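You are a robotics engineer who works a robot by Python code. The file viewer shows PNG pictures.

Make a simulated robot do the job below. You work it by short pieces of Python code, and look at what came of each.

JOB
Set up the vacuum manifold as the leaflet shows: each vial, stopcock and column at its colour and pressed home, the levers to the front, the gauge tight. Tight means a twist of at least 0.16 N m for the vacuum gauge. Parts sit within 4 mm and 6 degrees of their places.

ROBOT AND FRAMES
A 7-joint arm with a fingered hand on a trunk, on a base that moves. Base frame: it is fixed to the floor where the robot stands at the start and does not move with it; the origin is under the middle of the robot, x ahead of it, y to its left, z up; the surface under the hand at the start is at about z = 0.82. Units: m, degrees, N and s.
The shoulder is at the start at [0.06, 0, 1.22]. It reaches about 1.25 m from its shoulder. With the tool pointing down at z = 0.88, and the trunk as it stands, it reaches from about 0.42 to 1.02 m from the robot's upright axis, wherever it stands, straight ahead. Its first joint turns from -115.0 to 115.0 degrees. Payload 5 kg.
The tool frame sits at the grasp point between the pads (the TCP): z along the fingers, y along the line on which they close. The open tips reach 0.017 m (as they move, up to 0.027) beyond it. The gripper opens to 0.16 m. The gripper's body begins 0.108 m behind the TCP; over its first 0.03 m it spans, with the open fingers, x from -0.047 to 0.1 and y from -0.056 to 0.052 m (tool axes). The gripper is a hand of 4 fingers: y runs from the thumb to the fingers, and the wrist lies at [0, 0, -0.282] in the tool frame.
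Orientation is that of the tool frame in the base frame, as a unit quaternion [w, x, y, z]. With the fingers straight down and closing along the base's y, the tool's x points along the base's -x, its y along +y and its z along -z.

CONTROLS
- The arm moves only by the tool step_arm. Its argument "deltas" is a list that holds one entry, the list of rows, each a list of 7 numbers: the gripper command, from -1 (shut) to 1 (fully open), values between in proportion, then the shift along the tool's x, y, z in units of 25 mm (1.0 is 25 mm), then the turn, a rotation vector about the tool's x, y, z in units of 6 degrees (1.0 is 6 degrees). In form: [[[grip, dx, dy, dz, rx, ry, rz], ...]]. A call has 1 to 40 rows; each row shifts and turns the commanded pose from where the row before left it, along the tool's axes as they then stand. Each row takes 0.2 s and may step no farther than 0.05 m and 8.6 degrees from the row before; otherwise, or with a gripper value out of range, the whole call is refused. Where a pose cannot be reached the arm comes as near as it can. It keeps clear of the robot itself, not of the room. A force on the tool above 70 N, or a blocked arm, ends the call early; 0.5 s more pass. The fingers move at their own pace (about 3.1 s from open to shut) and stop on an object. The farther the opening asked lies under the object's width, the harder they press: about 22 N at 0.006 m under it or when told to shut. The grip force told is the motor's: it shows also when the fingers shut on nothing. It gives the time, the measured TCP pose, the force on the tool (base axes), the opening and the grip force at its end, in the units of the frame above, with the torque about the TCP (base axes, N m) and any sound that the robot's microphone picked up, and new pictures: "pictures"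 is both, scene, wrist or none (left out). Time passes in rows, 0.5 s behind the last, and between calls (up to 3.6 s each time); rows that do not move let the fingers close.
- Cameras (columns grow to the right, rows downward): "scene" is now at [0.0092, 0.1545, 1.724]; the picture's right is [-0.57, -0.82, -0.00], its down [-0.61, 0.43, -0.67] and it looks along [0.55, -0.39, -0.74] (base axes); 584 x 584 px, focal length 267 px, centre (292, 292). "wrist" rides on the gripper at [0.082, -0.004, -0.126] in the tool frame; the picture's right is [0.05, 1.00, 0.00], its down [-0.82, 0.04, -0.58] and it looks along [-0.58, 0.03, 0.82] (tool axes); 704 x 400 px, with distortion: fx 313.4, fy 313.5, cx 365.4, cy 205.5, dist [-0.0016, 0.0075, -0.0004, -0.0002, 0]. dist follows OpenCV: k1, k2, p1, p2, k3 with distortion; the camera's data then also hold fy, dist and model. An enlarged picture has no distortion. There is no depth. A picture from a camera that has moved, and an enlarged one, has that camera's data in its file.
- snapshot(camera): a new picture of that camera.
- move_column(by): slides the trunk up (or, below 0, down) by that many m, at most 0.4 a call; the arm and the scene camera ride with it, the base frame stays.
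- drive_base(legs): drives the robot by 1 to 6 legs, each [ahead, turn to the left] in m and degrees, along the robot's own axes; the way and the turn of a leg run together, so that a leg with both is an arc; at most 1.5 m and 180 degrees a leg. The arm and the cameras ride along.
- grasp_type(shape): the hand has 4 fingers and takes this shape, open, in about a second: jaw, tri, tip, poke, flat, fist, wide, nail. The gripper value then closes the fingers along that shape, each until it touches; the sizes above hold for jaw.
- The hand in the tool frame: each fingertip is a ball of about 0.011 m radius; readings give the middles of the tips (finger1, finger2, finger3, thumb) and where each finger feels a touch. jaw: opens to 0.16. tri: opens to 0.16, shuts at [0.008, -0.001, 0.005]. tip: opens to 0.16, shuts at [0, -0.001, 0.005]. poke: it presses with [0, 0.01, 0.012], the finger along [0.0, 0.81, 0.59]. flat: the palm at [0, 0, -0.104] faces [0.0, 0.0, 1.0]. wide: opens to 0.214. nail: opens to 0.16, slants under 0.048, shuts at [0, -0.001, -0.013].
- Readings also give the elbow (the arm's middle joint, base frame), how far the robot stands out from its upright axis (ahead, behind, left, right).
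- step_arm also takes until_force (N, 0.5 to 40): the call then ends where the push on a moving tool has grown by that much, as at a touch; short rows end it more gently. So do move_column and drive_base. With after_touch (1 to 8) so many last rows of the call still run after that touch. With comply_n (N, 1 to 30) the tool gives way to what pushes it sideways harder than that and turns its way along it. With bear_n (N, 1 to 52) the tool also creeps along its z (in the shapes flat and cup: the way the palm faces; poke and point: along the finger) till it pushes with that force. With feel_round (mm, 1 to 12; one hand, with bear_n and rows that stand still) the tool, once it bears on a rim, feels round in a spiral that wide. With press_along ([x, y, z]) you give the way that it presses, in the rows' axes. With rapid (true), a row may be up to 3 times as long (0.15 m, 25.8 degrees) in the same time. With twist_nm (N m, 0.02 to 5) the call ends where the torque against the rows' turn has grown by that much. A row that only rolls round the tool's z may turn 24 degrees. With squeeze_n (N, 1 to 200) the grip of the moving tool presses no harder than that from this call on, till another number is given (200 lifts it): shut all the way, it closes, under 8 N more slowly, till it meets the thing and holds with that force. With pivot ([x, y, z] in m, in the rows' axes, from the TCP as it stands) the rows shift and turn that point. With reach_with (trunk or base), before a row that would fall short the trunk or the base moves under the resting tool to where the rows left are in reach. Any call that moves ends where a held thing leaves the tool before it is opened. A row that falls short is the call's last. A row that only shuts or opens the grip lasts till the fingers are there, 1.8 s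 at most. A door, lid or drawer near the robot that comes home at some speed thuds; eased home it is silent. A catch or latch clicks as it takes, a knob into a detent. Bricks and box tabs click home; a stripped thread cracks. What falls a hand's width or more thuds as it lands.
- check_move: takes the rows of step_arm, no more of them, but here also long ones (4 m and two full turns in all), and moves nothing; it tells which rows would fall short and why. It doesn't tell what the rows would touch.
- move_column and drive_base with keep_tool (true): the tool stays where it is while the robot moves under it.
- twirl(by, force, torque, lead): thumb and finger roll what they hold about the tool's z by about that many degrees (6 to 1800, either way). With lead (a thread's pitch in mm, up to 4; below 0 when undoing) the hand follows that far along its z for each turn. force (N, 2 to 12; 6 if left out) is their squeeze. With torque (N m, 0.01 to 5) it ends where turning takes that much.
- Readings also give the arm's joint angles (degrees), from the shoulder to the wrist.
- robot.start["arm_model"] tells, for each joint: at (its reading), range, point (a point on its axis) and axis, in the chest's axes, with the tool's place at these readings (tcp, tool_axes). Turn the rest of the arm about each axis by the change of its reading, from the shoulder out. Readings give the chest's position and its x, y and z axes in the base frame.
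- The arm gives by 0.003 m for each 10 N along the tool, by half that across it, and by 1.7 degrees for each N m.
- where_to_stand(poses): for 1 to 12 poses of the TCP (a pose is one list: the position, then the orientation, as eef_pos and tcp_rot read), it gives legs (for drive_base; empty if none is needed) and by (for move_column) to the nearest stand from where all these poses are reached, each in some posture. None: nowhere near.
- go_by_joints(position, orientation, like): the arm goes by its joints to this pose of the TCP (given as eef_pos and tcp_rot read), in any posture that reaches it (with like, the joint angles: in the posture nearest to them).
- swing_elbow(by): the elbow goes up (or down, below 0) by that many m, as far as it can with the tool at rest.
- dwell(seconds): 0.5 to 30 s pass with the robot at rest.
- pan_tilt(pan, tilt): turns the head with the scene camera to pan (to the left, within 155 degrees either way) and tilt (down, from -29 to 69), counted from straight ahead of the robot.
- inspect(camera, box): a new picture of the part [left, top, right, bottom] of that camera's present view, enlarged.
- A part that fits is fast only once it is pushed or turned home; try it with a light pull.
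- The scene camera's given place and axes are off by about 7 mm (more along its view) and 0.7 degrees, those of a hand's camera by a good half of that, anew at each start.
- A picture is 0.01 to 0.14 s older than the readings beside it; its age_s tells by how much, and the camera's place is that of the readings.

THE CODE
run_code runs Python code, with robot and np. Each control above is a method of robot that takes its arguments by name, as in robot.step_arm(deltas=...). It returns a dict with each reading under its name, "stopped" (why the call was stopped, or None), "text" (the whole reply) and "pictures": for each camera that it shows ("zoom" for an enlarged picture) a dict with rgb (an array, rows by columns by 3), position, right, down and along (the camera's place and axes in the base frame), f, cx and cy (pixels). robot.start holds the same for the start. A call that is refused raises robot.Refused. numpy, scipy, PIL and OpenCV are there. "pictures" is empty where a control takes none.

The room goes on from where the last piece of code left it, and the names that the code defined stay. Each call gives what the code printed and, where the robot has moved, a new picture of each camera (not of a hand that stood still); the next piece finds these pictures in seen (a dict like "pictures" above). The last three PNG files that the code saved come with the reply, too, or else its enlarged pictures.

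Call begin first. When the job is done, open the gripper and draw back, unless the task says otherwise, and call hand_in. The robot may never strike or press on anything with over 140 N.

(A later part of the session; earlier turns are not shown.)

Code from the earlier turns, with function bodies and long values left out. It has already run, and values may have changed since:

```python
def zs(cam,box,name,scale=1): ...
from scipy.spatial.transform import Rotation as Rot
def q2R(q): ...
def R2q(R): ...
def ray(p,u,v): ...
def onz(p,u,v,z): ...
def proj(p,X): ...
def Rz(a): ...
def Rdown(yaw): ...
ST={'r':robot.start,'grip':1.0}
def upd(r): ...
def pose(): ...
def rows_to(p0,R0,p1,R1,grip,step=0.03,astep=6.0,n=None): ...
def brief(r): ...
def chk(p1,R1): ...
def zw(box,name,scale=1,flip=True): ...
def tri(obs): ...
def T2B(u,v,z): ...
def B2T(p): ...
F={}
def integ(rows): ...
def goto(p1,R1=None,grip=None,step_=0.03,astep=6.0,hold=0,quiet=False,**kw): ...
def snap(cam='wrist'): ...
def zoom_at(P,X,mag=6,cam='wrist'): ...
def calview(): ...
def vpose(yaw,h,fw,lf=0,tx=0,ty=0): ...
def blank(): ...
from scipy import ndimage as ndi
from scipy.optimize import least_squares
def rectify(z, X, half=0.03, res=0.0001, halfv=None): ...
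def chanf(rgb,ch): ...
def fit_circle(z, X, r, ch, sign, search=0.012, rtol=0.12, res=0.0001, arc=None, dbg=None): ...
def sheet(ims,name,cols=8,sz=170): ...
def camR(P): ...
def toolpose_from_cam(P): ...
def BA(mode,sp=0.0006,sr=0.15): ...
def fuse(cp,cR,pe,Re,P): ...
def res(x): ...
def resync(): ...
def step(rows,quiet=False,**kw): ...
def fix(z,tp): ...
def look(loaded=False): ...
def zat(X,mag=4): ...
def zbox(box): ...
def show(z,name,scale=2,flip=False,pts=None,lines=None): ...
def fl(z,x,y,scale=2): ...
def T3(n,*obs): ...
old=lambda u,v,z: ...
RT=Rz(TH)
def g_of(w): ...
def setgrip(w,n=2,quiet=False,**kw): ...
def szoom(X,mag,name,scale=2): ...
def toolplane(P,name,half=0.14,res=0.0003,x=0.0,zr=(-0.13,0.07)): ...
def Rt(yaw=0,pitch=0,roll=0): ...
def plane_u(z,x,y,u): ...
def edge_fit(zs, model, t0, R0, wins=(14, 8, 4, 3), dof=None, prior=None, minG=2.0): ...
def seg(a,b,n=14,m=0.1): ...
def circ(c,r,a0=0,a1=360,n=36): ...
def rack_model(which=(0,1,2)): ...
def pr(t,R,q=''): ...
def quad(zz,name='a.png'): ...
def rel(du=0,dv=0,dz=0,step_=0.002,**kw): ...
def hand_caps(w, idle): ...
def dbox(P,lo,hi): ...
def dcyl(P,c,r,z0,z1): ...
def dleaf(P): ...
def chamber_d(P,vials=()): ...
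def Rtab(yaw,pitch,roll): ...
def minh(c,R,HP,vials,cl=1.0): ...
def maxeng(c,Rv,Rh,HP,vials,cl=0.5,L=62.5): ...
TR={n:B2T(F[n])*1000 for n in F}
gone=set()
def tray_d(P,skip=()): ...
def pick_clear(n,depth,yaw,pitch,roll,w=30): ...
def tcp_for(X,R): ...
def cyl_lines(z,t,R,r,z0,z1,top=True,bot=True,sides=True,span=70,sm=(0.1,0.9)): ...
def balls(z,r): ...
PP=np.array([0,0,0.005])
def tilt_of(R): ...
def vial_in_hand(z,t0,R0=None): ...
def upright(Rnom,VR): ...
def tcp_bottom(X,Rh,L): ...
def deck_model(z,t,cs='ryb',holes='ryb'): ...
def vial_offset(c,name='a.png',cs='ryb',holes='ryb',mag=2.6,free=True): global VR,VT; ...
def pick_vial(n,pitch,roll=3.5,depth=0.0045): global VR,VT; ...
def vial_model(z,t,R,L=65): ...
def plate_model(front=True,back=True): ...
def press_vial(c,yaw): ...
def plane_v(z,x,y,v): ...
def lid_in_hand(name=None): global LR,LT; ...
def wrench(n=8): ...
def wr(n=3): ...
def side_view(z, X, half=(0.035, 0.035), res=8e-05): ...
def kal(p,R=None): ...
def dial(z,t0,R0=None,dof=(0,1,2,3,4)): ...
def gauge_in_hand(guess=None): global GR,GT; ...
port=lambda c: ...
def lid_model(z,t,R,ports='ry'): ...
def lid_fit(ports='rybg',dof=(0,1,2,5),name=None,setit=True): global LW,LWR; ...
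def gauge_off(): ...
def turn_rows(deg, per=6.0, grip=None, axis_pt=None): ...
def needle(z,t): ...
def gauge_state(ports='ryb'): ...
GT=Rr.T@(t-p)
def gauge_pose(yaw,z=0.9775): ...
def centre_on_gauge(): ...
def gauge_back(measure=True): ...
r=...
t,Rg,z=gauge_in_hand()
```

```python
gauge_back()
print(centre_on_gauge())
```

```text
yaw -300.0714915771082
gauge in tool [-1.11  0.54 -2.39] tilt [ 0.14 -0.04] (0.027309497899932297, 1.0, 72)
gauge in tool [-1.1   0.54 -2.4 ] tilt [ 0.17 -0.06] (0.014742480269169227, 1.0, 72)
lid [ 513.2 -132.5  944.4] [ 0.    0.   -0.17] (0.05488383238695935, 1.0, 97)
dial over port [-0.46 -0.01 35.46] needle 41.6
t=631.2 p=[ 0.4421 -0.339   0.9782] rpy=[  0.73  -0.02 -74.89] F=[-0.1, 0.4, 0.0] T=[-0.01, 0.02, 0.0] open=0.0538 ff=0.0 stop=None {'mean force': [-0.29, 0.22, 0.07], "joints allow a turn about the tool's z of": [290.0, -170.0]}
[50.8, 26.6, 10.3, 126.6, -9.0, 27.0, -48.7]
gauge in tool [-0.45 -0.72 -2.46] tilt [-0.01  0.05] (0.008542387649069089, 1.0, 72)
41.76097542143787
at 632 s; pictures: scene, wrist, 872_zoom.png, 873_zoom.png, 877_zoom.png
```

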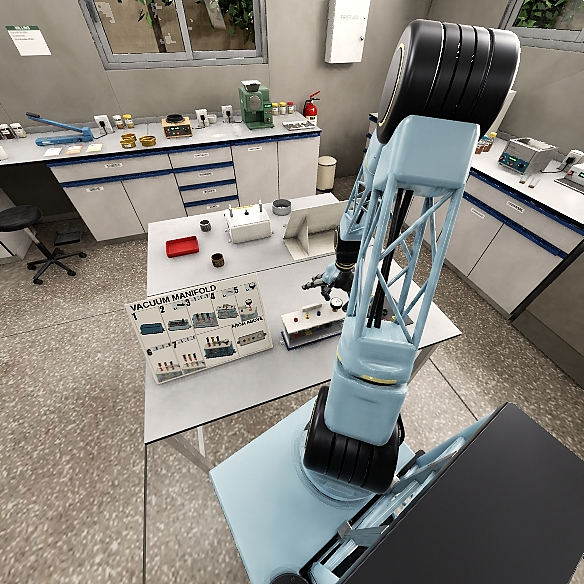

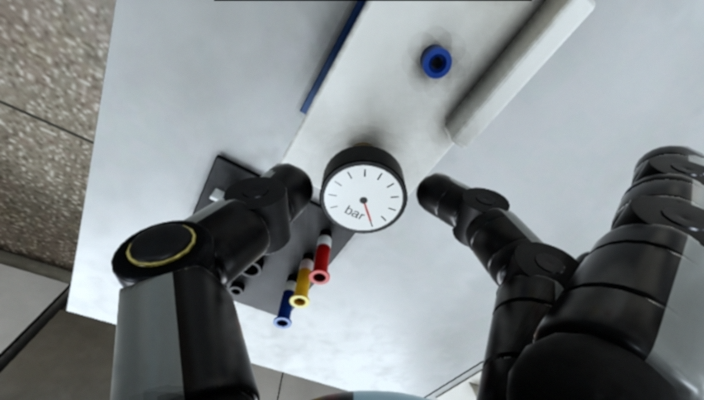

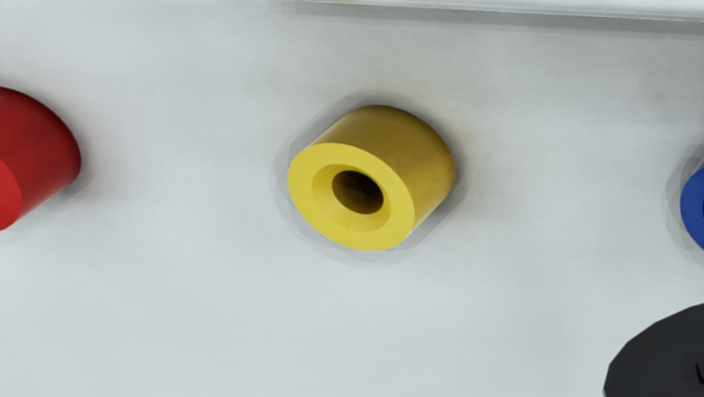

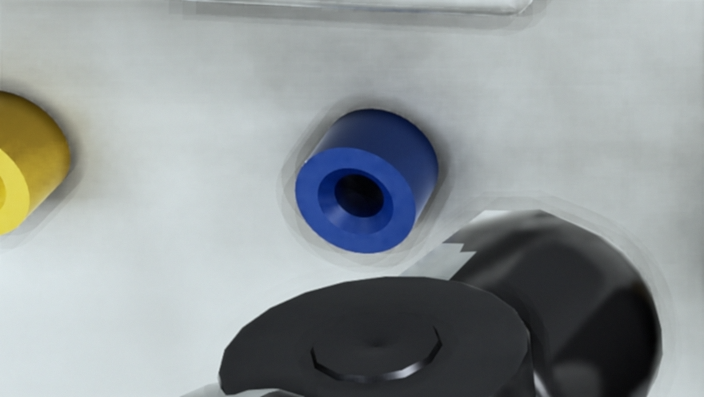

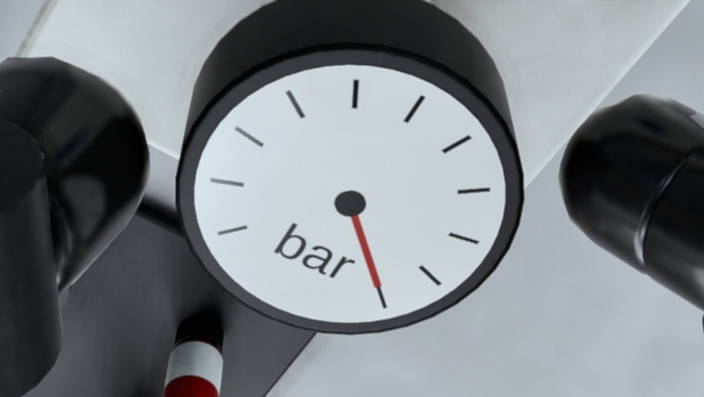

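```python
r=setgrip(0.0,n=5,squeeze_n=20,quiet=True)
W0=wrench(8);print(W0)
for i in range(3):
    r=step(turn_rows(80,per=2),bear_n=2,twist_nm=0.12)
    if r['stopped']: break
print(r['joint angles']);print(wrench(8))
look(True);t,Rg,z=gauge_in_hand();print(B2T(t)*1000,needle(z,t))
```

```text
(array([-0.1649,  0.1191,  0.0138]), array([0.0072, 0.0019, 0.0387]))
t=647.0 p=[ 0.4412 -0.3394  0.9763] rpy=[   0.61    0.1  -155.04] F=[0.5, 0.1, -0.5] T=[-0.08, -0.02, 0.06] open=0.038 ff=19.8 stop=None {'touch': [None, [-0.0003, 0.0208, 0.0053], None, [0.0005, -0.0234, 0.0041]], "joints allow a turn about the tool's z of": [210.0, -260.0]}
t=655.3 p=[ 0.4405 -0.3382  0.9763] rpy=[  0.87   0.06 125.13] F=[1.2, 0.5, 1.0] T=[-0.05, 0.03, 0.01] open=0.0383 ff=19.8 stop=None {'touch': [None, [-0.0016, 0.0207, 0.0061], None, [0.0011, -0.0216, 0.0037]], "joints allow a turn about the tool's z of": [130.0, -340.0]}
t=663.8 p=[ 0.4415 -0.3393  0.9755] rpy=[ 0.79 -0.2  44.92] F=[0.5, -0.2, 2.5] T=[0.04, 0.02, 0.04] open=0.0384 ff=20.2 stop=None {'touch': [None, [-0.001, 0.0221, 0.0057], None, [0.0009, -0.022, 0.0026]], "joints allow a turn about the tool's z of": [50.0, -360.0]}
[-0.3, 38.2, -51.2, 125.9, 49.0, 39.9, 139.3]
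(array([-0.2187,  0.0492,  1.0275]), array([0.0557, 0.0678, 0.0388]))
gauge in tool [-0.45  0.12 -3.41] tilt [-0.05 -0.01] (0.007203694383630178, 1.0, 72)
[ 513.811  -214.0866  979.3184] 283.75127607938475
at 668 s; pictures: scene, wrist, 902_zoom.png
```

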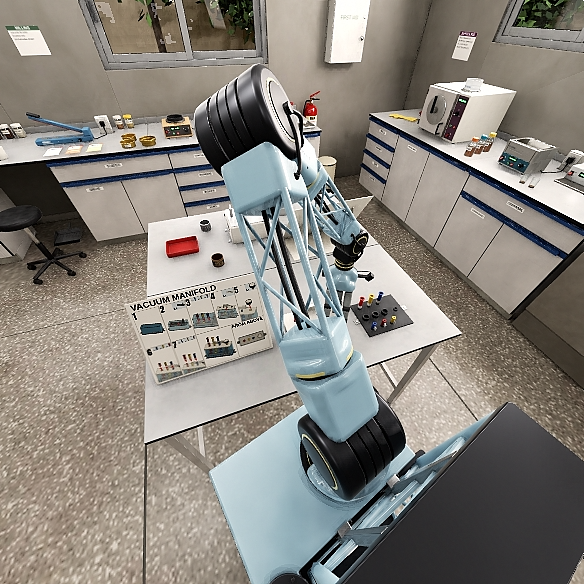

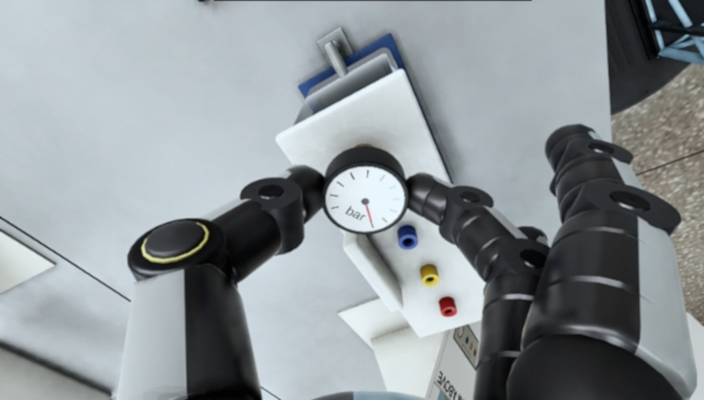

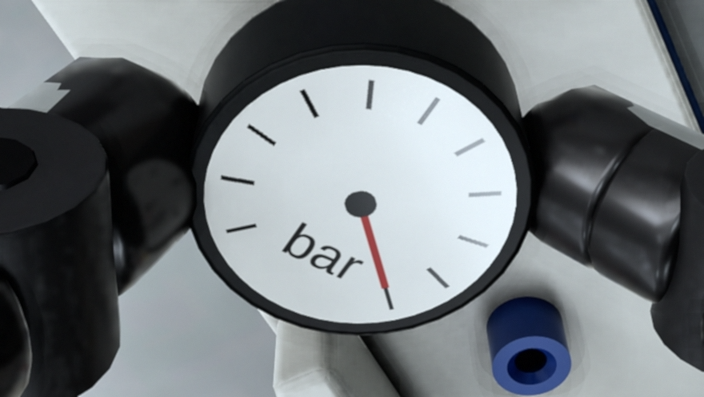

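```python
gauge_back()
print(centre_on_gauge())
z=zat(port('g')+[0,0,0.005],6);show(z,'a.png',1.5,False)
```

```text
yaw -300.1785780850123
gauge in tool [ 1.21 -0.6  -1.1 ] tilt [0.16 0.04] (0.003308683372503539, 1.0, 72)
gauge in tool [ 1.19 -0.6  -1.08] tilt [ 0.16 -0.07] (0.017507967649607, 1.0, 72)
lid [ 514.  -131.7  944.3] [ 0.  0. -0.] (0.02223640614209494, 1.0, 97)
dial over port [-0.49 -0.   34.54] needle 283.6
t=677.8 p=[ 0.4422 -0.3377  0.9797] rpy=[  0.41   0.03 -74.89] F=[0.9, -0.1, -0.5] T=[-0.01, 0.03, -0.02] open=0.055 ff=0.0 stop=None {'mean force': [-0.32, -0.15, -0.15], "joints allow a turn about the tool's z of": [290.0, -170.0]}
[48.9, 26.4, 8.2, 126.5, -7.1, 27.3, -50.2]
gauge in tool [-0.27  0.   -0.44] tilt [-0.02  0.03] (0.008295142085383744, 1.0, 72)
283.5306191348639
at 678 s; pictures: scene, wrist, a.png
```

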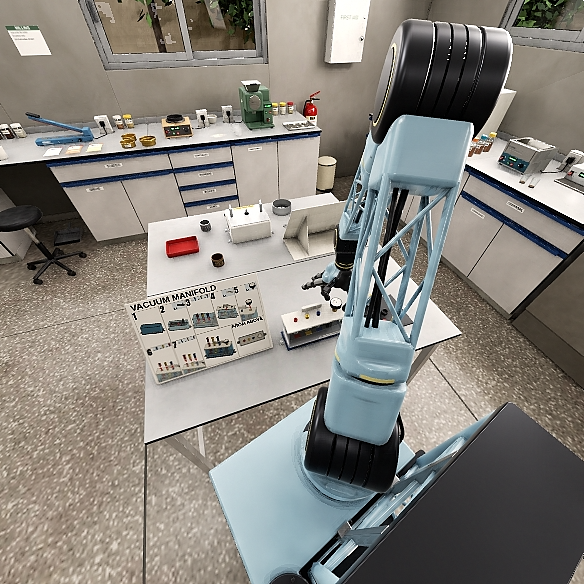

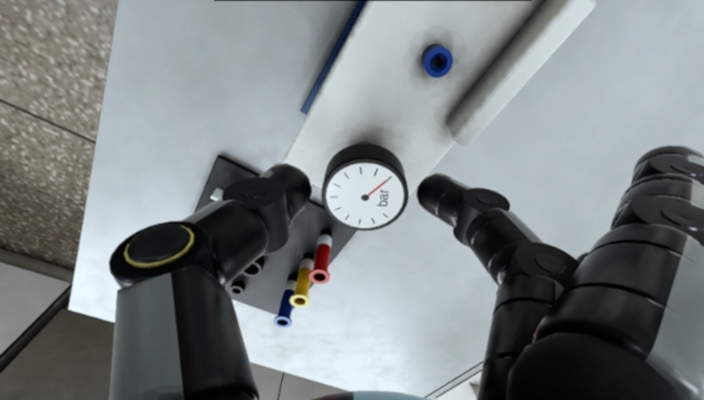

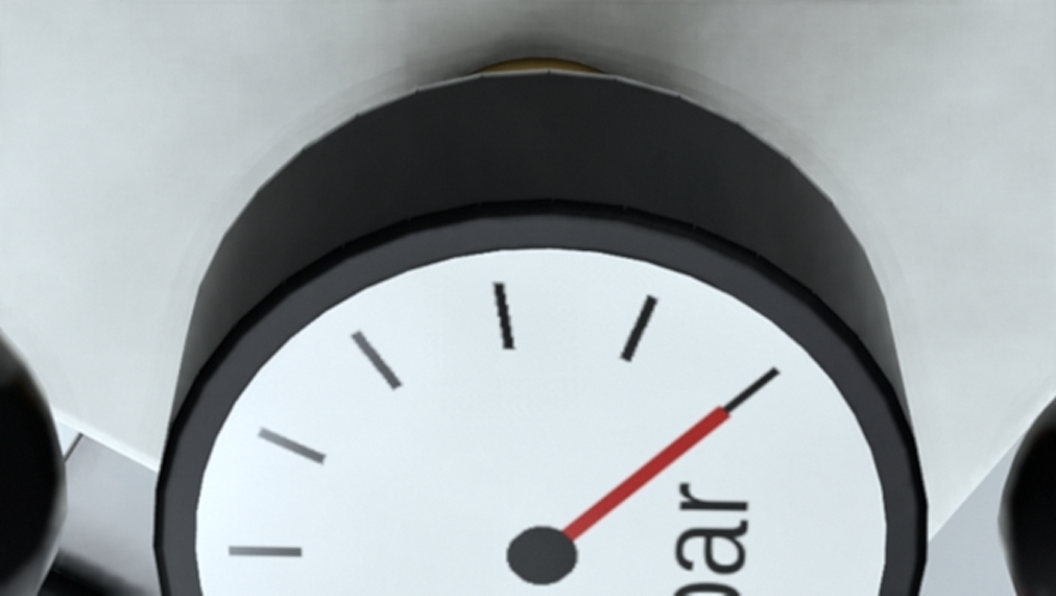

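```python
rel(dz=-2.2,hold=2,quiet=True)
r=setgrip(0.0,n=5,squeeze_n=20,quiet=True)
W0=wrench(8);print(W0)
for i,a in enumerate((80,80,80,35)):
    r=step(turn_rows(a,per=2),bear_n=1.5,twist_nm=0.12)
    if r['stopped']: break
print(r['joint angles']);print(wrench(8))
look(True);t,Rg,z=gauge_in_hand();print(B2T(t)*1000,needle(z,t))
```

```text
(array([-0.3073, -0.1723, -0.0975]), array([-0.0057, -0.0028, -0.0287]))
t=694.0 p=[ 0.4421 -0.3383  0.9755] rpy=[   0.7    -0.04 -154.82] F=[-0.3, -0.2, 3.1] T=[-0.1, -0.1, 0.04] open=0.0383 ff=20.2 stop=None {'touch': [None, [0.0004, 0.021, 0.0067], None, [-0.0006, -0.023, 0.0041]], "joints allow a turn about the tool's z of": [210.0, -260.0]}
t=702.5 p=[ 0.4422 -0.3381  0.9754] rpy=[  0.62  -0.2  125.13] F=[0.3, -1.5, 0.4] T=[-0.07, 0.01, 0.02] open=0.038 ff=20.0 stop=None {'touch': [None, [0.0011, 0.0214, 0.0058], None, [-0.0001, -0.0233, 0.0049]], "joints allow a turn about the tool's z of": [130.0, -340.0]}
t=707.6 p=[ 0.4416 -0.3384  0.9757] rpy=[ 0.81 -0.14 87.24] F=[-0.2, -0.6, -0.1] T=[-0.01, 0.03, -0.04] open=0.038 ff=20.2 stop=stopped in row 20: the torque grew by the amount asked; the commanded pose is now the measured one {'touch': [None, [0.0004, 0.0208, 0.0064], None, [-0.0013, -0.0225, 0.004]], "joints allow a turn about the tool's z of": [90.0, -360.0], 'stopped in row 20': 'the torque grew by the amount asked; the commanded pose is now the measured one'}
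[5.1, 34.5, -43.4, 125.9, 40.9, 35.7, 104.1]
(array([-0.3296, -0.0592,  0.3425]), array([-0.0161,  0.041 , -0.0113]))
gauge in tool [-0.04 -0.41 -3.54] tilt [ 0.01 -0.12] (0.02318180401542695, 1.0, 72)
[ 514.1073 -213.0002  979.466 ] 117.64144087539414
at 712 s; pictures: scene, wrist, 945_zoom.png
```

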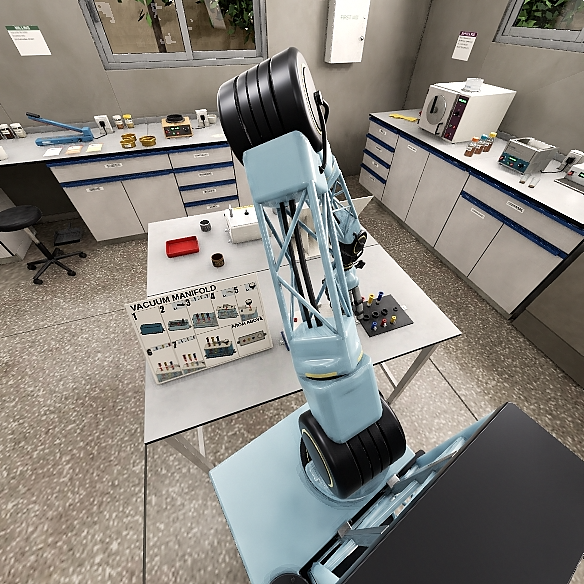

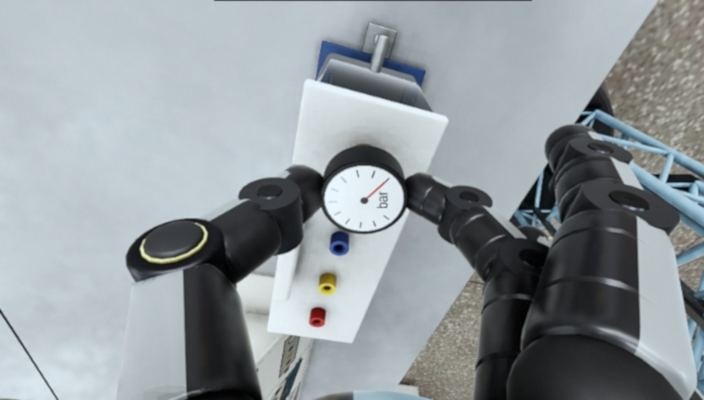

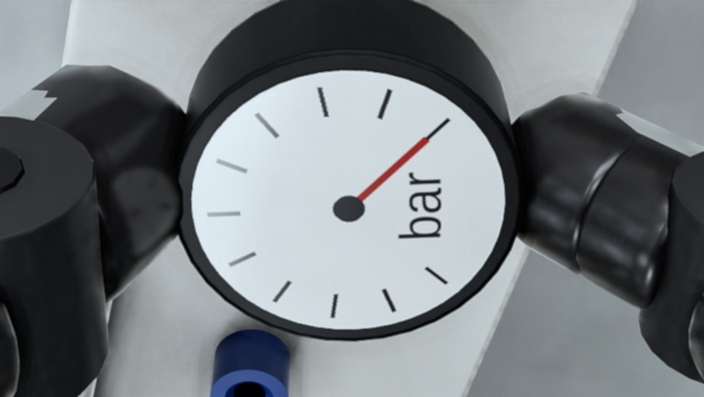

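```python
tot=0
for i in range(14):
    r=step(turn_rows(1.5,per=0.75)+[[ST['grip'],0,0,0,0,0,0]],quiet=True);tot+=1.5
    Fm,Tm=wrench(4)
    print(tot,Fm.round(2),Tm.round(3),r['stopped'],r.get('sound'),r['touch'])
    if Tm[2]>0.17 or r['stopped']: break
look(True);t,Rg,z=gauge_in_hand();print(B2T(t)*1000,needle(z,t))
```

```text
1.5 [-0.3   0.02  0.25] [-0.021  0.01   0.178] None None [None, [0.001, 0.0218, 0.0061], None, [-0.0009, -0.0223, 0.0042]]
gauge in tool [-0.02 -0.4  -3.57] tilt [-0.  -0.1] (0.010135626277290304, 1.0, 72)
[ 514.0628 -213.2287  979.5627] 118.07703587033883
at 714 s; pictures: scene, wrist, 953_zoom.png
```

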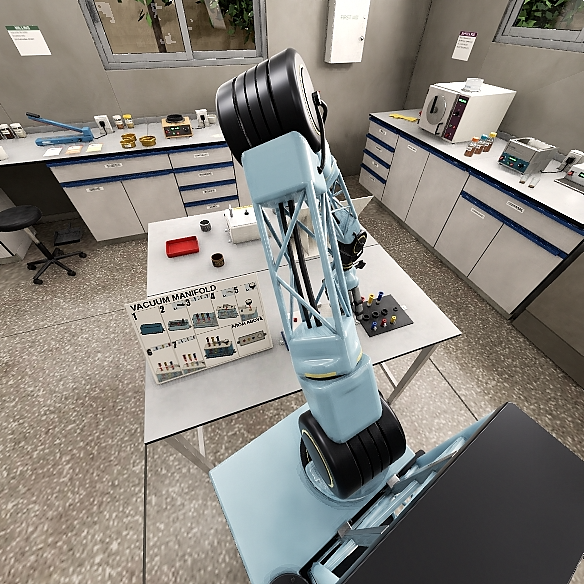

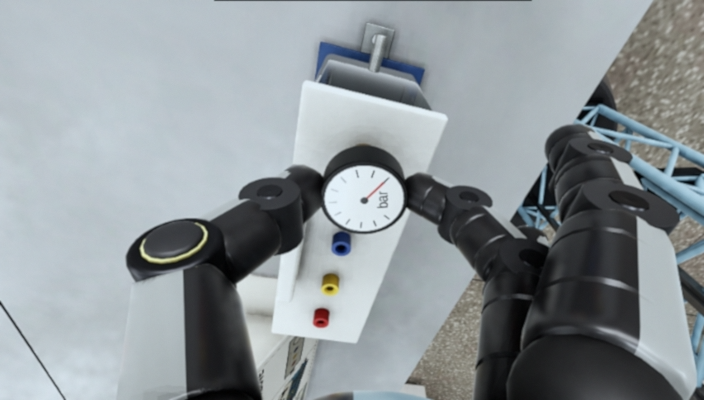

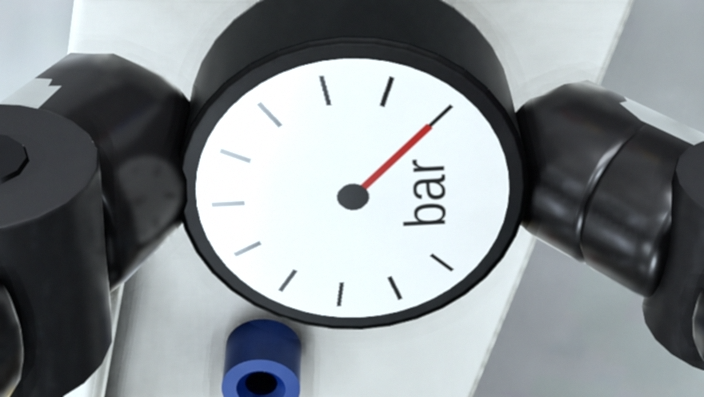

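```python
print(wrench(8))
for i in range(16):
    r=step(turn_rows(0.8,per=0.4)+[[ST['grip'],0,0,0,0,0,0]],quiet=True);tot+=0.8
    Fm,Tm=wrench(6)
    look(True);t,Rg,z=gauge_in_hand()
    print(round(tot,1),Fm.round(2),Tm.round(3),r['stopped'],r.get('sound'),round(needle(z,t),1))
    if Tm[2]>0.235 or r['stopped']: break
```

```text
(array([-0.5007,  0.0491,  0.3162]), array([-0.0126,  0.0135,  0.1662]))
gauge in tool [-0.06 -0.41 -3.53] tilt [ 0.   -0.11] (0.007035566593049131, 1.0, 72)
2.3 [-0.56 -0.03  0.15] [-0.009  0.008  0.165] None None 118.7
gauge in tool [-0.01 -0.42 -3.6 ] tilt [-0.06 -0.16] (0.009890212147608171, 1.0, 72)
3.1 [-0.55  0.01  0.27] [-0.026 -0.005  0.175] None None 119.4
gauge in tool [-0.02 -0.42 -3.59] tilt [-0.03 -0.21] (0.025191387181690766, 1.0, 72)
3.9 [-0.44 -0.02  0.34] [-0.017  0.004  0.195] None None 120.0
gauge in tool [-0.05 -0.42 -3.57] tilt [-0.01 -0.13] (0.012615781800546953, 1.0, 72)
4.7 [-0.63 -0.13  0.22] [-0.021  0.008  0.193] None None 120.7
gauge in tool [-0.05 -0.42 -3.6 ] tilt [-0.04  0.07] (0.01569179184364042, 1.0, 72)
5.5 [-0.54  0.01  0.43] [-0.021  0.015  0.207] None None 121.4
gauge in tool [-0.07 -0.42 -3.58] tilt [-0.03 -0.12] (0.02767090523598688, 1.0, 72)
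6.3 [-0.69  0.17  0.31] [-0.008  0.017  0.212] None None 121.8
gauge in tool [-0.05 -0.59 -3.65] tilt [-0.05 -0.06] (0.03345798296826792, 1.0, 72)
7.1 [-1.36  0.5   0.18] [-0.012  0.033  0.21 ] None None 122.8
gauge in tool [-0.03 -0.63 -3.67] tilt [-0.   -0.23] (0.012045357608572275, 1.0, 72)
7.9 [-0.66 -0.03  0.15] [-0.008  0.029  0.218] None None 123.2
gauge in tool [-0.03 -0.6  -3.65] tilt [ 0.04 -0.18] (0.01738081513952065, 1.0, 72)
8.7 [-0.76 -0.07  0.12] [-0.     0.021  0.25 ] None None 124.4
at 752 s; pictures: scene, wrist, 1025_zoom.png, 1034_zoom.png, 1043_zoom.png
```

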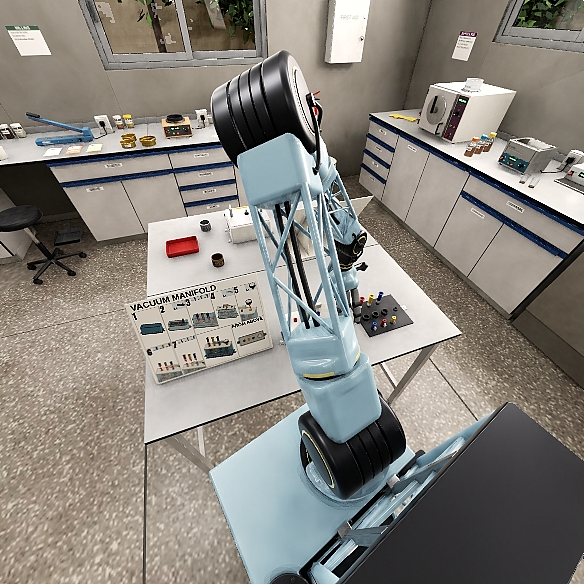

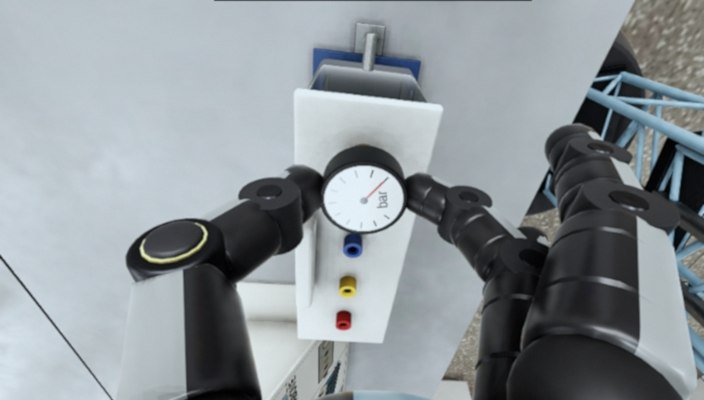

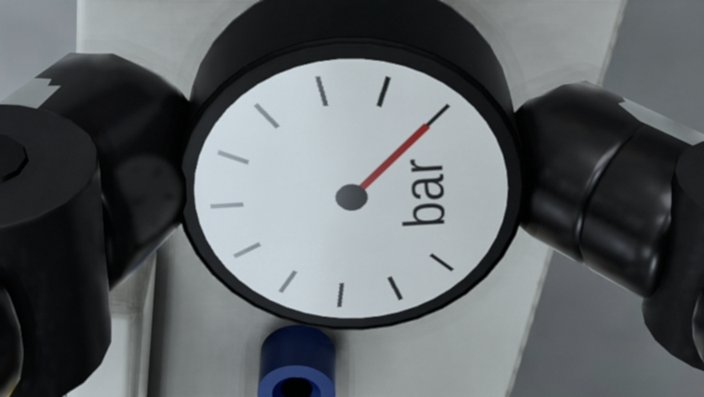

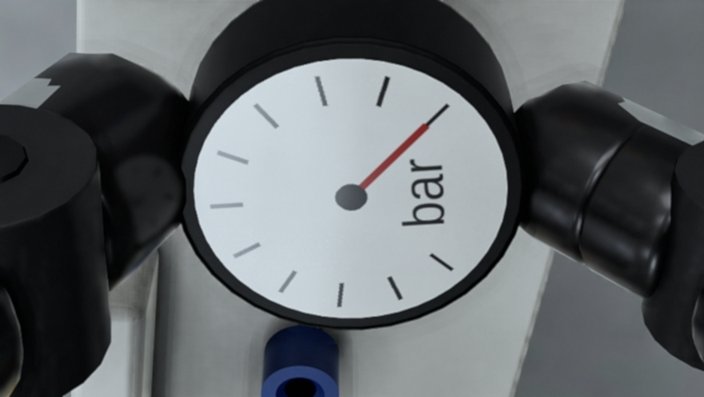

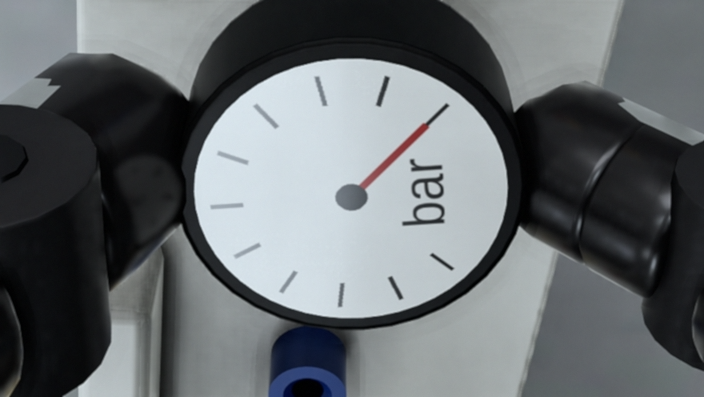

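```python
print(wrench(10))
r=setgrip(0.056,n=4,quiet=True);resync();print(wrench(6))
rel(dz=40,step_=0.008,quiet=True)
p,R=gauge_pose(-180,1.02);goto(p,R,hold=3,quiet=True,astep=8)
look();t,Rg,z=gauge_in_hand(port('g')+[0,0,0.0337]);gauge_state()
gone.add('g') if 'g' in TR else None
print(TR.keys(),gone)
```

```text
(array([-0.9362, -0.0049,  0.228 ]), array([-0.0064,  0.0045,  0.224 ]))
(array([-0.0674, -0.1162, -0.0917]), array([-0.0004,  0.0016,  0.01  ]))
gauge in tool [ 1.04 -1.92 42.44] tilt [ 0.17 -0.12] (0.011116345266074313, 1.0, 72)
gauge in tool [ 1.04 -1.92 42.43] tilt [ 0.04 -0.07] (0.01040283334711637, 1.0, 72)
lid [ 513.8 -130.6  945.5] [ 0.    0.   -0.18] (0.02788408081073504, 1.0, 133)
dial over port [-0.46  0.01 33.83] needle 124.3
dict_keys(['gauge', 'cb', 'cy', 'cr', 'sy', 'sr', 'sb', 'vr', 'vb', 'vy']) {'vr', 'vy', 'vb'}
at 767 s; pictures: scene, wrist, 1069_zoom.png, 1070_zoom.png, 1071_zoom.png
```

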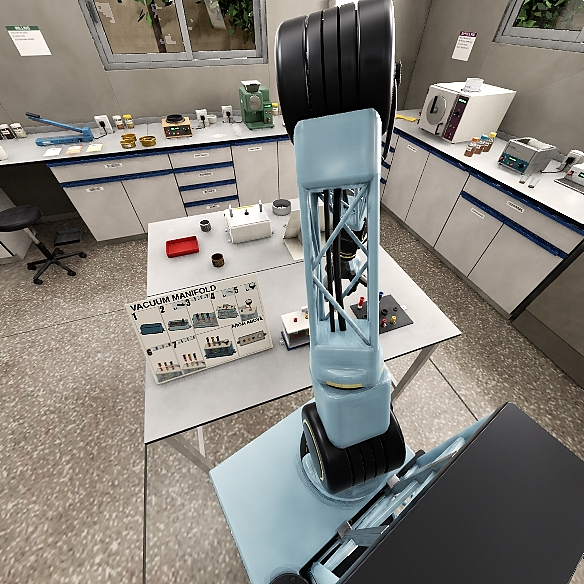

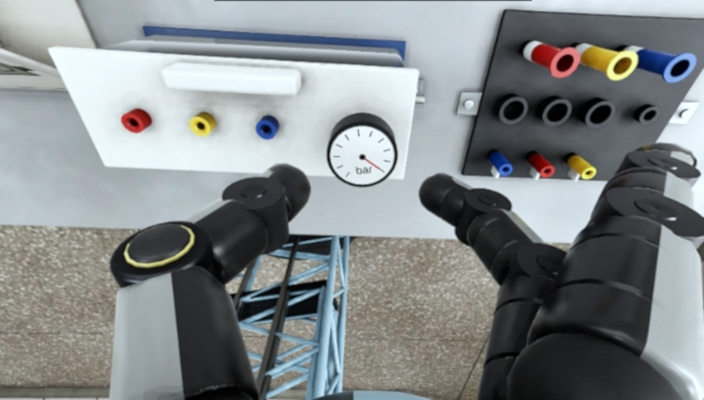

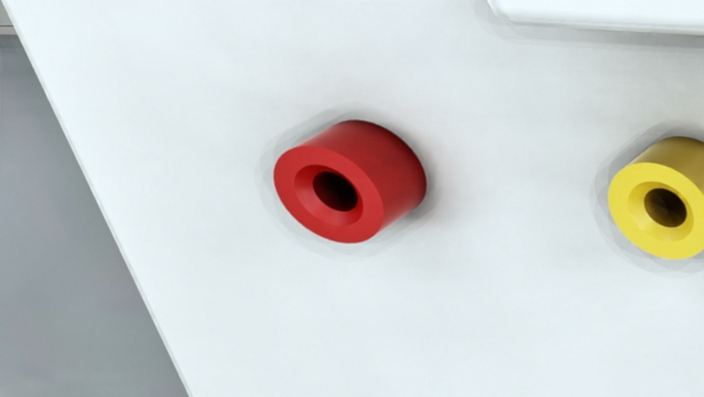

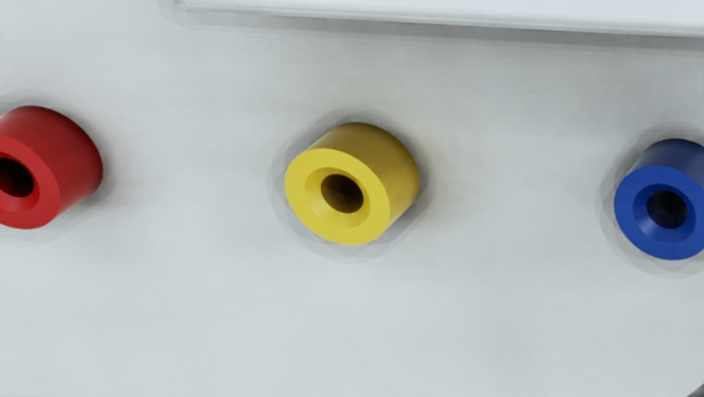

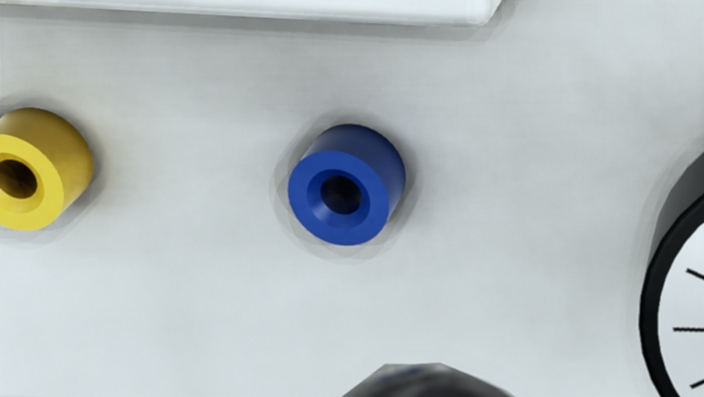

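```python
gone.add('gauge')
for n in ['sb','sr','sy']:
    print(n,TR[n],[(y,round(pick_clear(n,5,y,0,2,w=26),1)) for y in (20,30,35,40,45,55,-135,-145,-45,-35)])
rel(dz=30,step_=0.015,quiet=True)
Rp=Rt(40,0,2)
r=goto(T2B(0.49,-0.30,1.05),Rt(-70,0,2),grip=g_of(0.03),quiet=True,astep=8)
r=goto(F['sr']*[1,1,0]+[0,0,1.0],Rp,quiet=True,astep=8)
r=goto(tcp_for(F['sr']+[0,0,0.03],Rp),Rp,hold=3,step_=0.02);print(r['joint angles'])
look();z=zat(F['sr']+[0,0,-0.015],5);show(z,'a.png',1.5,True)
```

```text
sb [ 448.6054 -367.2773  864.2458] [(20, np.float64(1.3)), (30, np.float64(5.7)), (35, np.float64(8.1)), (40, np.float64(10.7)), (45, np.float64(13.1)), (55, np.float64(18.1)), (-135, np.float64(-4.8)), (-145, np.float64(-5.4)), (-45, np.float64(1.2)), (-35, np.float64(-8.7))]
sr [ 448.7947 -412.3394  863.9269] [(20, np.float64(0.2)), (30, np.float64(5.5)), (35, np.float64(8.1)), (40, np.float64(10.7)), (45, np.float64(13.2)), (55, np.float64(18.2)), (-135, np.float64(-4.9)), (-145, np.float64(8.0)), (-45, np.float64(-5.7)), (-35, np.float64(8.3))]
sy [ 448.9335 -457.4607  864.0717] [(20, np.float64(-8.0)), (30, np.float64(1.9)), (35, np.float64(5.8)), (40, np.float64(11.2)), (45, np.float64(13.9)), (55, np.float64(18.6)), (-135, np.float64(13.2)), (-145, np.float64(8.2)), (-45, np.float64(-5.7)), (-35, np.float64(-5.6))]
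t=776.2 p=[ 0.3291 -0.5129  0.8976] rpy=[ 2.34 -0.05 25.29] F=[-0.1, -1.1, -0.9] T=[0.03, -0.03, 0.0] open=0.0293 ff=0.0 stop=None {'mean force': [-0.07, 0.17, -0.21], "joints allow a turn about the tool's z of": [360.0, -40.0]}
[77.3, 41.4, 18.4, 114.7, -24.2, 30.0, -156.7]
at 776 s; pictures: scene, wrist, a.png
```

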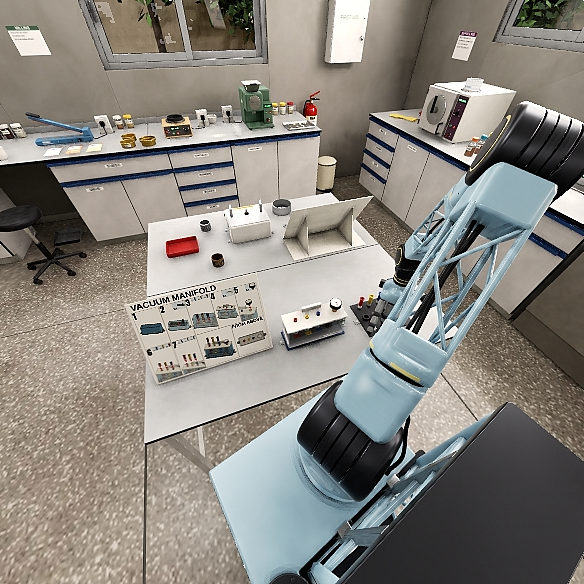

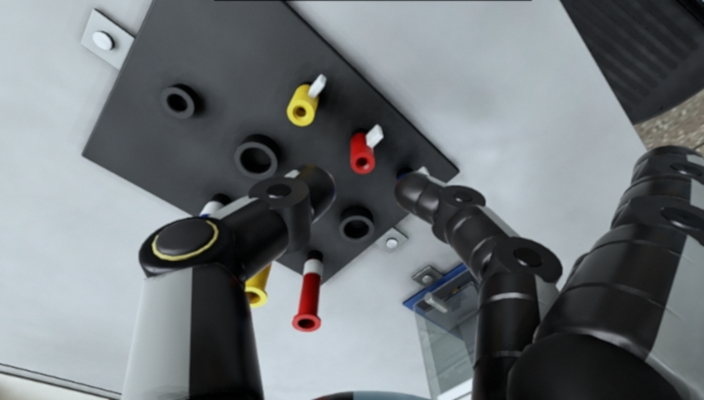

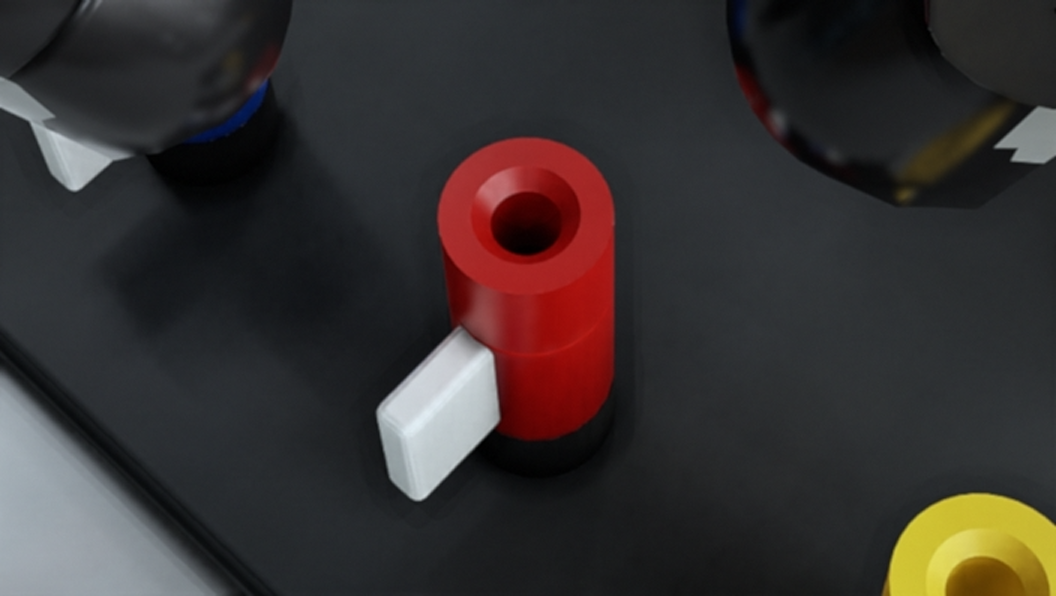

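```python
LV=dict(x=-18.0,h=2.0,z0=-26.0,z1=-12.0,rho=0.9)
def lever_lines(z,t,R,LV=None):
    LV=LV or globals()['LV']
    c=R.T@(z['position']-t)*1000;rho=LV['rho'];x=LV['x']+rho;h=LV['h']-rho;z0=LV['z0']+rho;z1=LV['z1']-rho
    lo=np.array([x,-h,z0]);hi=np.array([-8.0,h,z1]);M=[];tags=[]
    for ax in range(3):
        o=[i for i in range(3) if i!=ax]
        for s0 in (0,1):
            for s1 in (0,1):
                if (o[0]==0 and s0==1): continue
                a=lo.copy();b=lo.copy();b[ax]=hi[ax]
                for oo,s in zip(o,(s0,s1)): a[oo]=b[oo]=(hi if s else lo)[oo]
                m=(a+b)/2;d=c-m;e=np.eye(3)[ax];n=np.cross(e,d);n/=np.linalg.norm(n)
                sg=np.array([2*s0-1,2*s1-1])
                for nn in (n,-n):
                    if np.all(nn[o]*sg>=-1e-9):
                        if np.linalg.norm(b-a)>4: M.append(seg(a+nn*rho,b+nn*rho,14,0.08));tags.append((ax,s0,s1))
    return M
def sc_body(z,t,R,z0=-27,z1=-3):
    c=R.T@(z['position']-t);az=np.degrees(np.arctan2(c[1],c[0]))
    return [circ((0,0,0),7,az+100,az+260,24),circ((0,0,0),7,az-60,az+60,18)]+cyl_lines(z,t,R,7,z0,z1,top=False,bot=False,sm=(0,1))
res={}
for n in ('sr','sy'):
    z=zat(F[n]+[0,0,-0.014],6)
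    t,R,q=edge_fit(z,sc_body(z,F[n],RT),F[n],RT,wins=(16,8,4,3),dof=[0,1,2]);pr(t,R,q)
    res[n]=(z,t,R)
    show(z,n+'.png',1.5,True,lines=[t+L@R.T for L in sc_body(z,t,R)+lever_lines(z,t,R)+[circ((0,0,0),4.25),circ((0,0,-2),2.75)]])
```

```text
[ 448.6 -412.9  864.8] [0. 0. 0.] (0.026511379349905044, 0.9696969696969697, 66)
[ 448.7 -457.9  864.9] [0. 0. 0.] (0.017783770745437254, 0.9852941176470589, 68)
at 776 s; pictures: sr.png, sy.png
```

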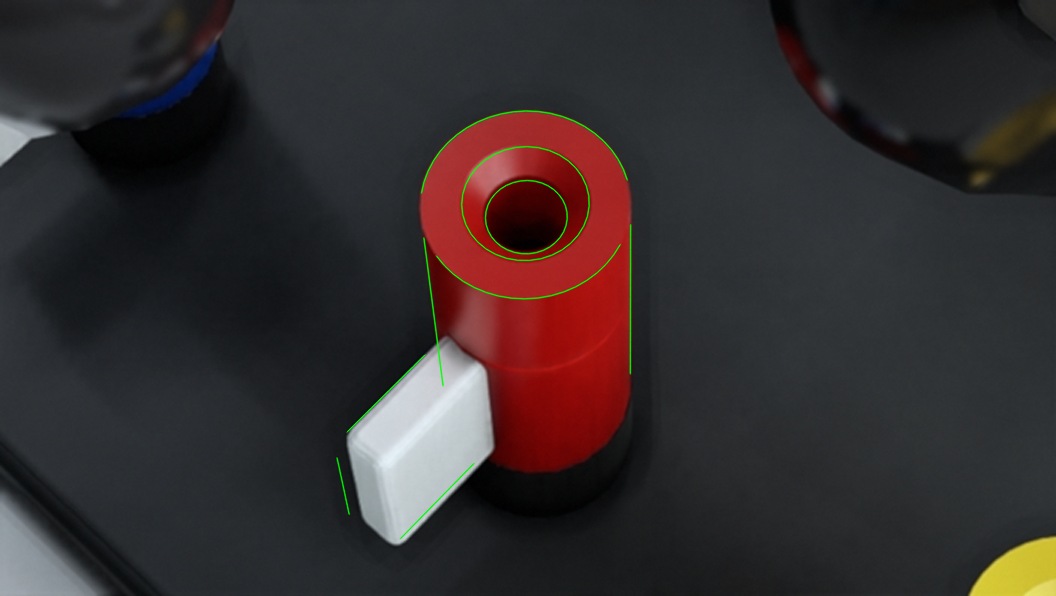

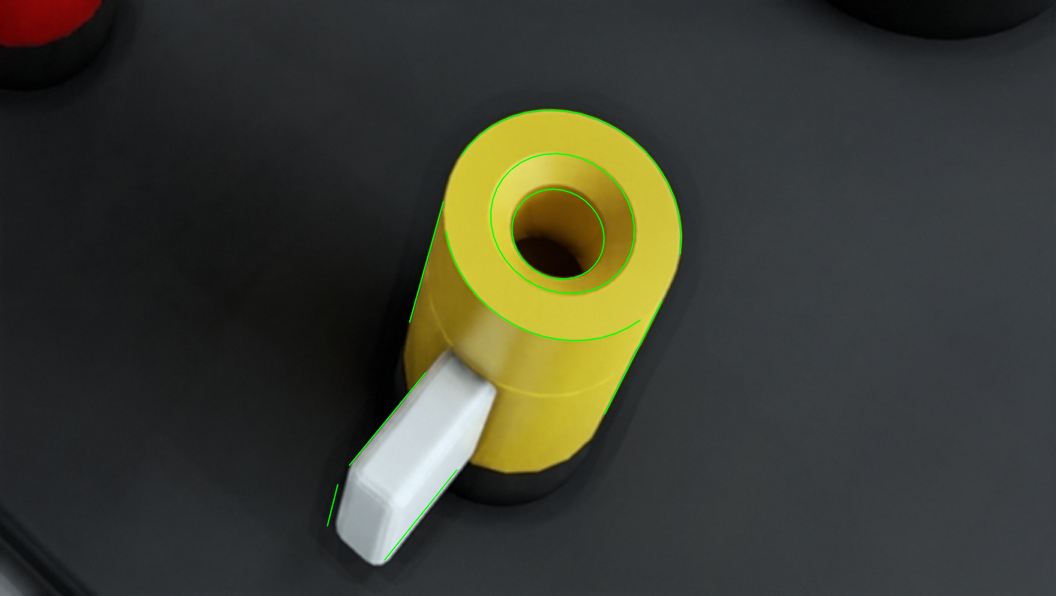

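```python
def edge_pts(z,Ls,wd):
    im=[ndi.gaussian_filter(z['rgb'][...,c].astype(float),1.0) for c in range(3)];out=[]
    for L in Ls:
        uv=proj(z,L);tg=np.gradient(uv,axis=0);tg/=np.linalg.norm(tg,axis=1)[:,None];nm=np.c_[-tg[:,1],tg[:,0]]
        ds=np.arange(-wd-1,wd+1.01,0.25);U=uv[:,0:1]+nm[:,0:1]*ds;V=uv[:,1:2]+nm[:,1:2]*ds
        g=np.sqrt(sum(np.gradient(ndi.map_coordinates(c,[V,U],order=1,mode='nearest'),0.25,axis=1)**2 for c in im));g=ndi.gaussian_filter1d(g,2,axis=1)
        k=g.argmax(1);out.append((uv+nm*ds[k][:,None],nm))
    return out
keys=['x','h','z0','z1'];x=np.array([-17,2,-26.5,-12.3,0,0.])
def mk(x): d=dict(LV);d.update(zip(keys,x[:4]));return d
def Ls_(x,i,n):
    z,t,R=res[n];R=R@Rot.from_euler('z',x[4+i],degrees=True).as_matrix();return [t+L@R.T for L in lever_lines(z,t,R,mk(x))]
for wd in (12,5,3):
    E={n:edge_pts(res[n][0],Ls_(x,i,n),wd) for i,n in enumerate(res)}
    def f(x): return np.concatenate([((proj(res[n][0],L)-Q)*N).sum(1) for i,n in enumerate(res) for L,(Q,N) in zip(Ls_(x,i,n),E[n])]+[[0.5*(x[1]-2)]])
    s=least_squares(f,x,loss='cauchy',f_scale=1);x=s.x;print(x.round(2),np.median(abs(s.fun)))
LV=mk(x)
for i,n in enumerate(res): show(res[n][0],n+'.png',1.5,True,lines=Ls_(x,i,n))
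```

```text
[-16.9    2.05 -27.05 -12.28   0.02   0.22] 0.0390632349444876
[-16.9    2.05 -27.06 -12.28   0.     0.22] 0.023753685327872278
[-16.9    2.05 -27.07 -12.3   -0.01   0.21] 0.02246532816278135
at 776 s; pictures: sr.png, sy.png
```

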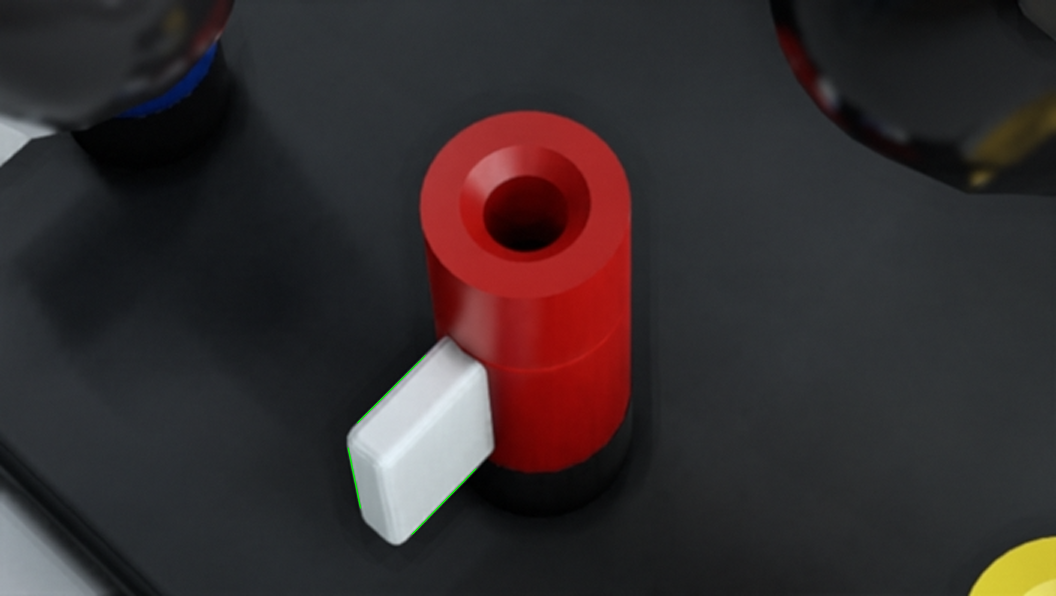

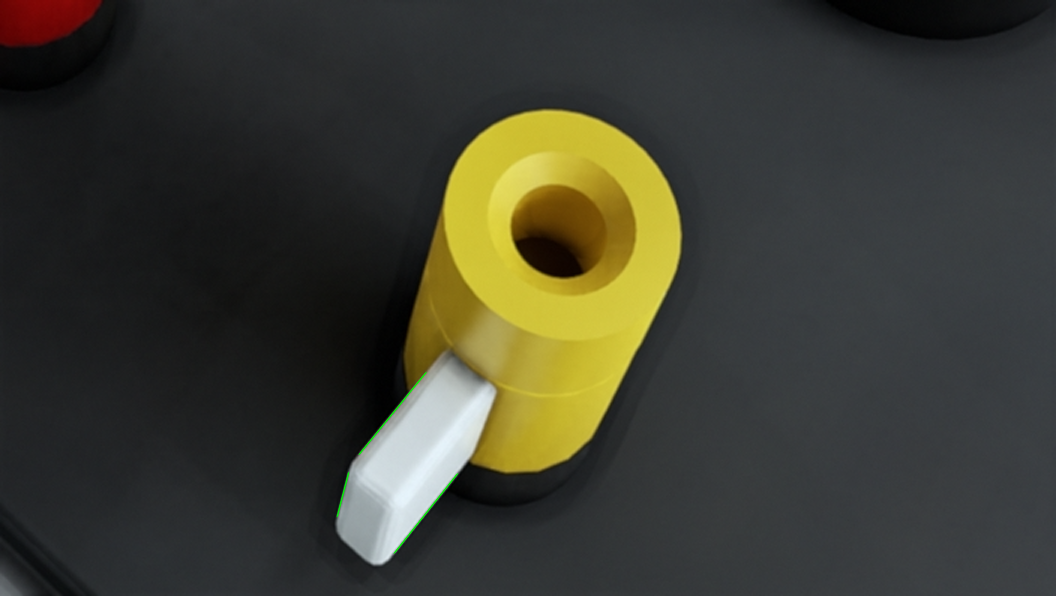

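```python
def sc_model(z,t,R,held=False):
    c=R.T@(z['position']-t);az=np.degrees(np.arctan2(c[1],c[0]))
    M=[circ((0,0,0),7,az+110,az+250,24),circ((0,0,0),7,az-60,az+60,18),circ((0,0,-1.6),2.85,az+100,az+260,16)]
    M+=cyl_lines(z,t,R,7,-28,-14 if held else -3,top=False,bot=False,sm=(0,1))
    return M+lever_lines(z,t,R)
def sc_fit(t0,R0=None,dof=(0,1,2,5),held=False,name=None,wins=(16,8,4,3),quiet=False):
    R0=RT if R0 is None else R0
    z=zat(t0+[0,0,-0.014],5)
    t,R,q=edge_fit(z,sc_model(z,t0,R0,held),t0,R0,wins=wins[:2],dof=[d for d in dof if d<2]+[5])
    t,R,q=edge_fit(z,sc_model(z,t,R,held),t,R,wins=wins[1:],dof=list(dof))
    if not quiet: print('sc',end=' ');pr(t,R,q)
    if name: show(z,name,1.5,True,lines=[t+L@R.T for L in sc_model(z,t,R,held)])
    return t,R,q
def sc_approach(n,yaw=40,depth=0.005):
    Rp=Rt(yaw,0,2)
    if np.linalg.norm((ST['cp']-F[n])[:2])>0.01:
        if ST['cp'][2]<1.02: rel(dz=(1.02-ST['cp'][2])*1000,step_=0.02,quiet=True)
        goto(F[n]*[1,1,0]+[0,0,ST['cp'][2]],Rp,grip=g_of(0.026),quiet=True)
    goto(tcp_for(F[n]+[0,0,0.025],Rp),Rp,grip=g_of(0.026),hold=3,quiet=True,step_=0.02)
    look();t,R,q=sc_fit(F[n])
    assert np.linalg.norm(t-F[n])<0.003 and q[1]>0.6
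    goto(tcp_for(t+[0,0,-depth],Rp),Rp,step_=0.006,hold=3,quiet=True)
    for i in range(3):
        look();t,R,q=sc_fit(t,R,name='a.png')
        p,Rr=ST['tp'];err=t+[0,0,-depth]-p-Rr@(PP+[0,-0.0005,0]);print('err tool',(Rr.T@err*1000).round(2))
        assert np.linalg.norm(err)<0.003
        if np.linalg.norm(err[:2])<0.0005 or i==2: break
        goto(ST['cp']+err*[1,1,0],hold=2,quiet=True)
    return t,R
t,R=sc_approach('sr')
```

```text
sc [ 448.9 -412.6  865. ] [0. 0. 0.] (0.02636423494576538, 0.9752066115702479, 121)
sc [ 448.9 -413.   864.5] [ 0.    0.   -0.04] (0.24496560325188693, 0.967741935483871, 124)
err tool [-0.21  1.05  0.72]
sc [ 448.4 -412.4  864.8] [0.   0.   0.03] (0.24040852374410004, 0.96, 125)
err tool [ 0.09 -0.25  0.54]
at 780 s; pictures: scene, wrist, a.png
```

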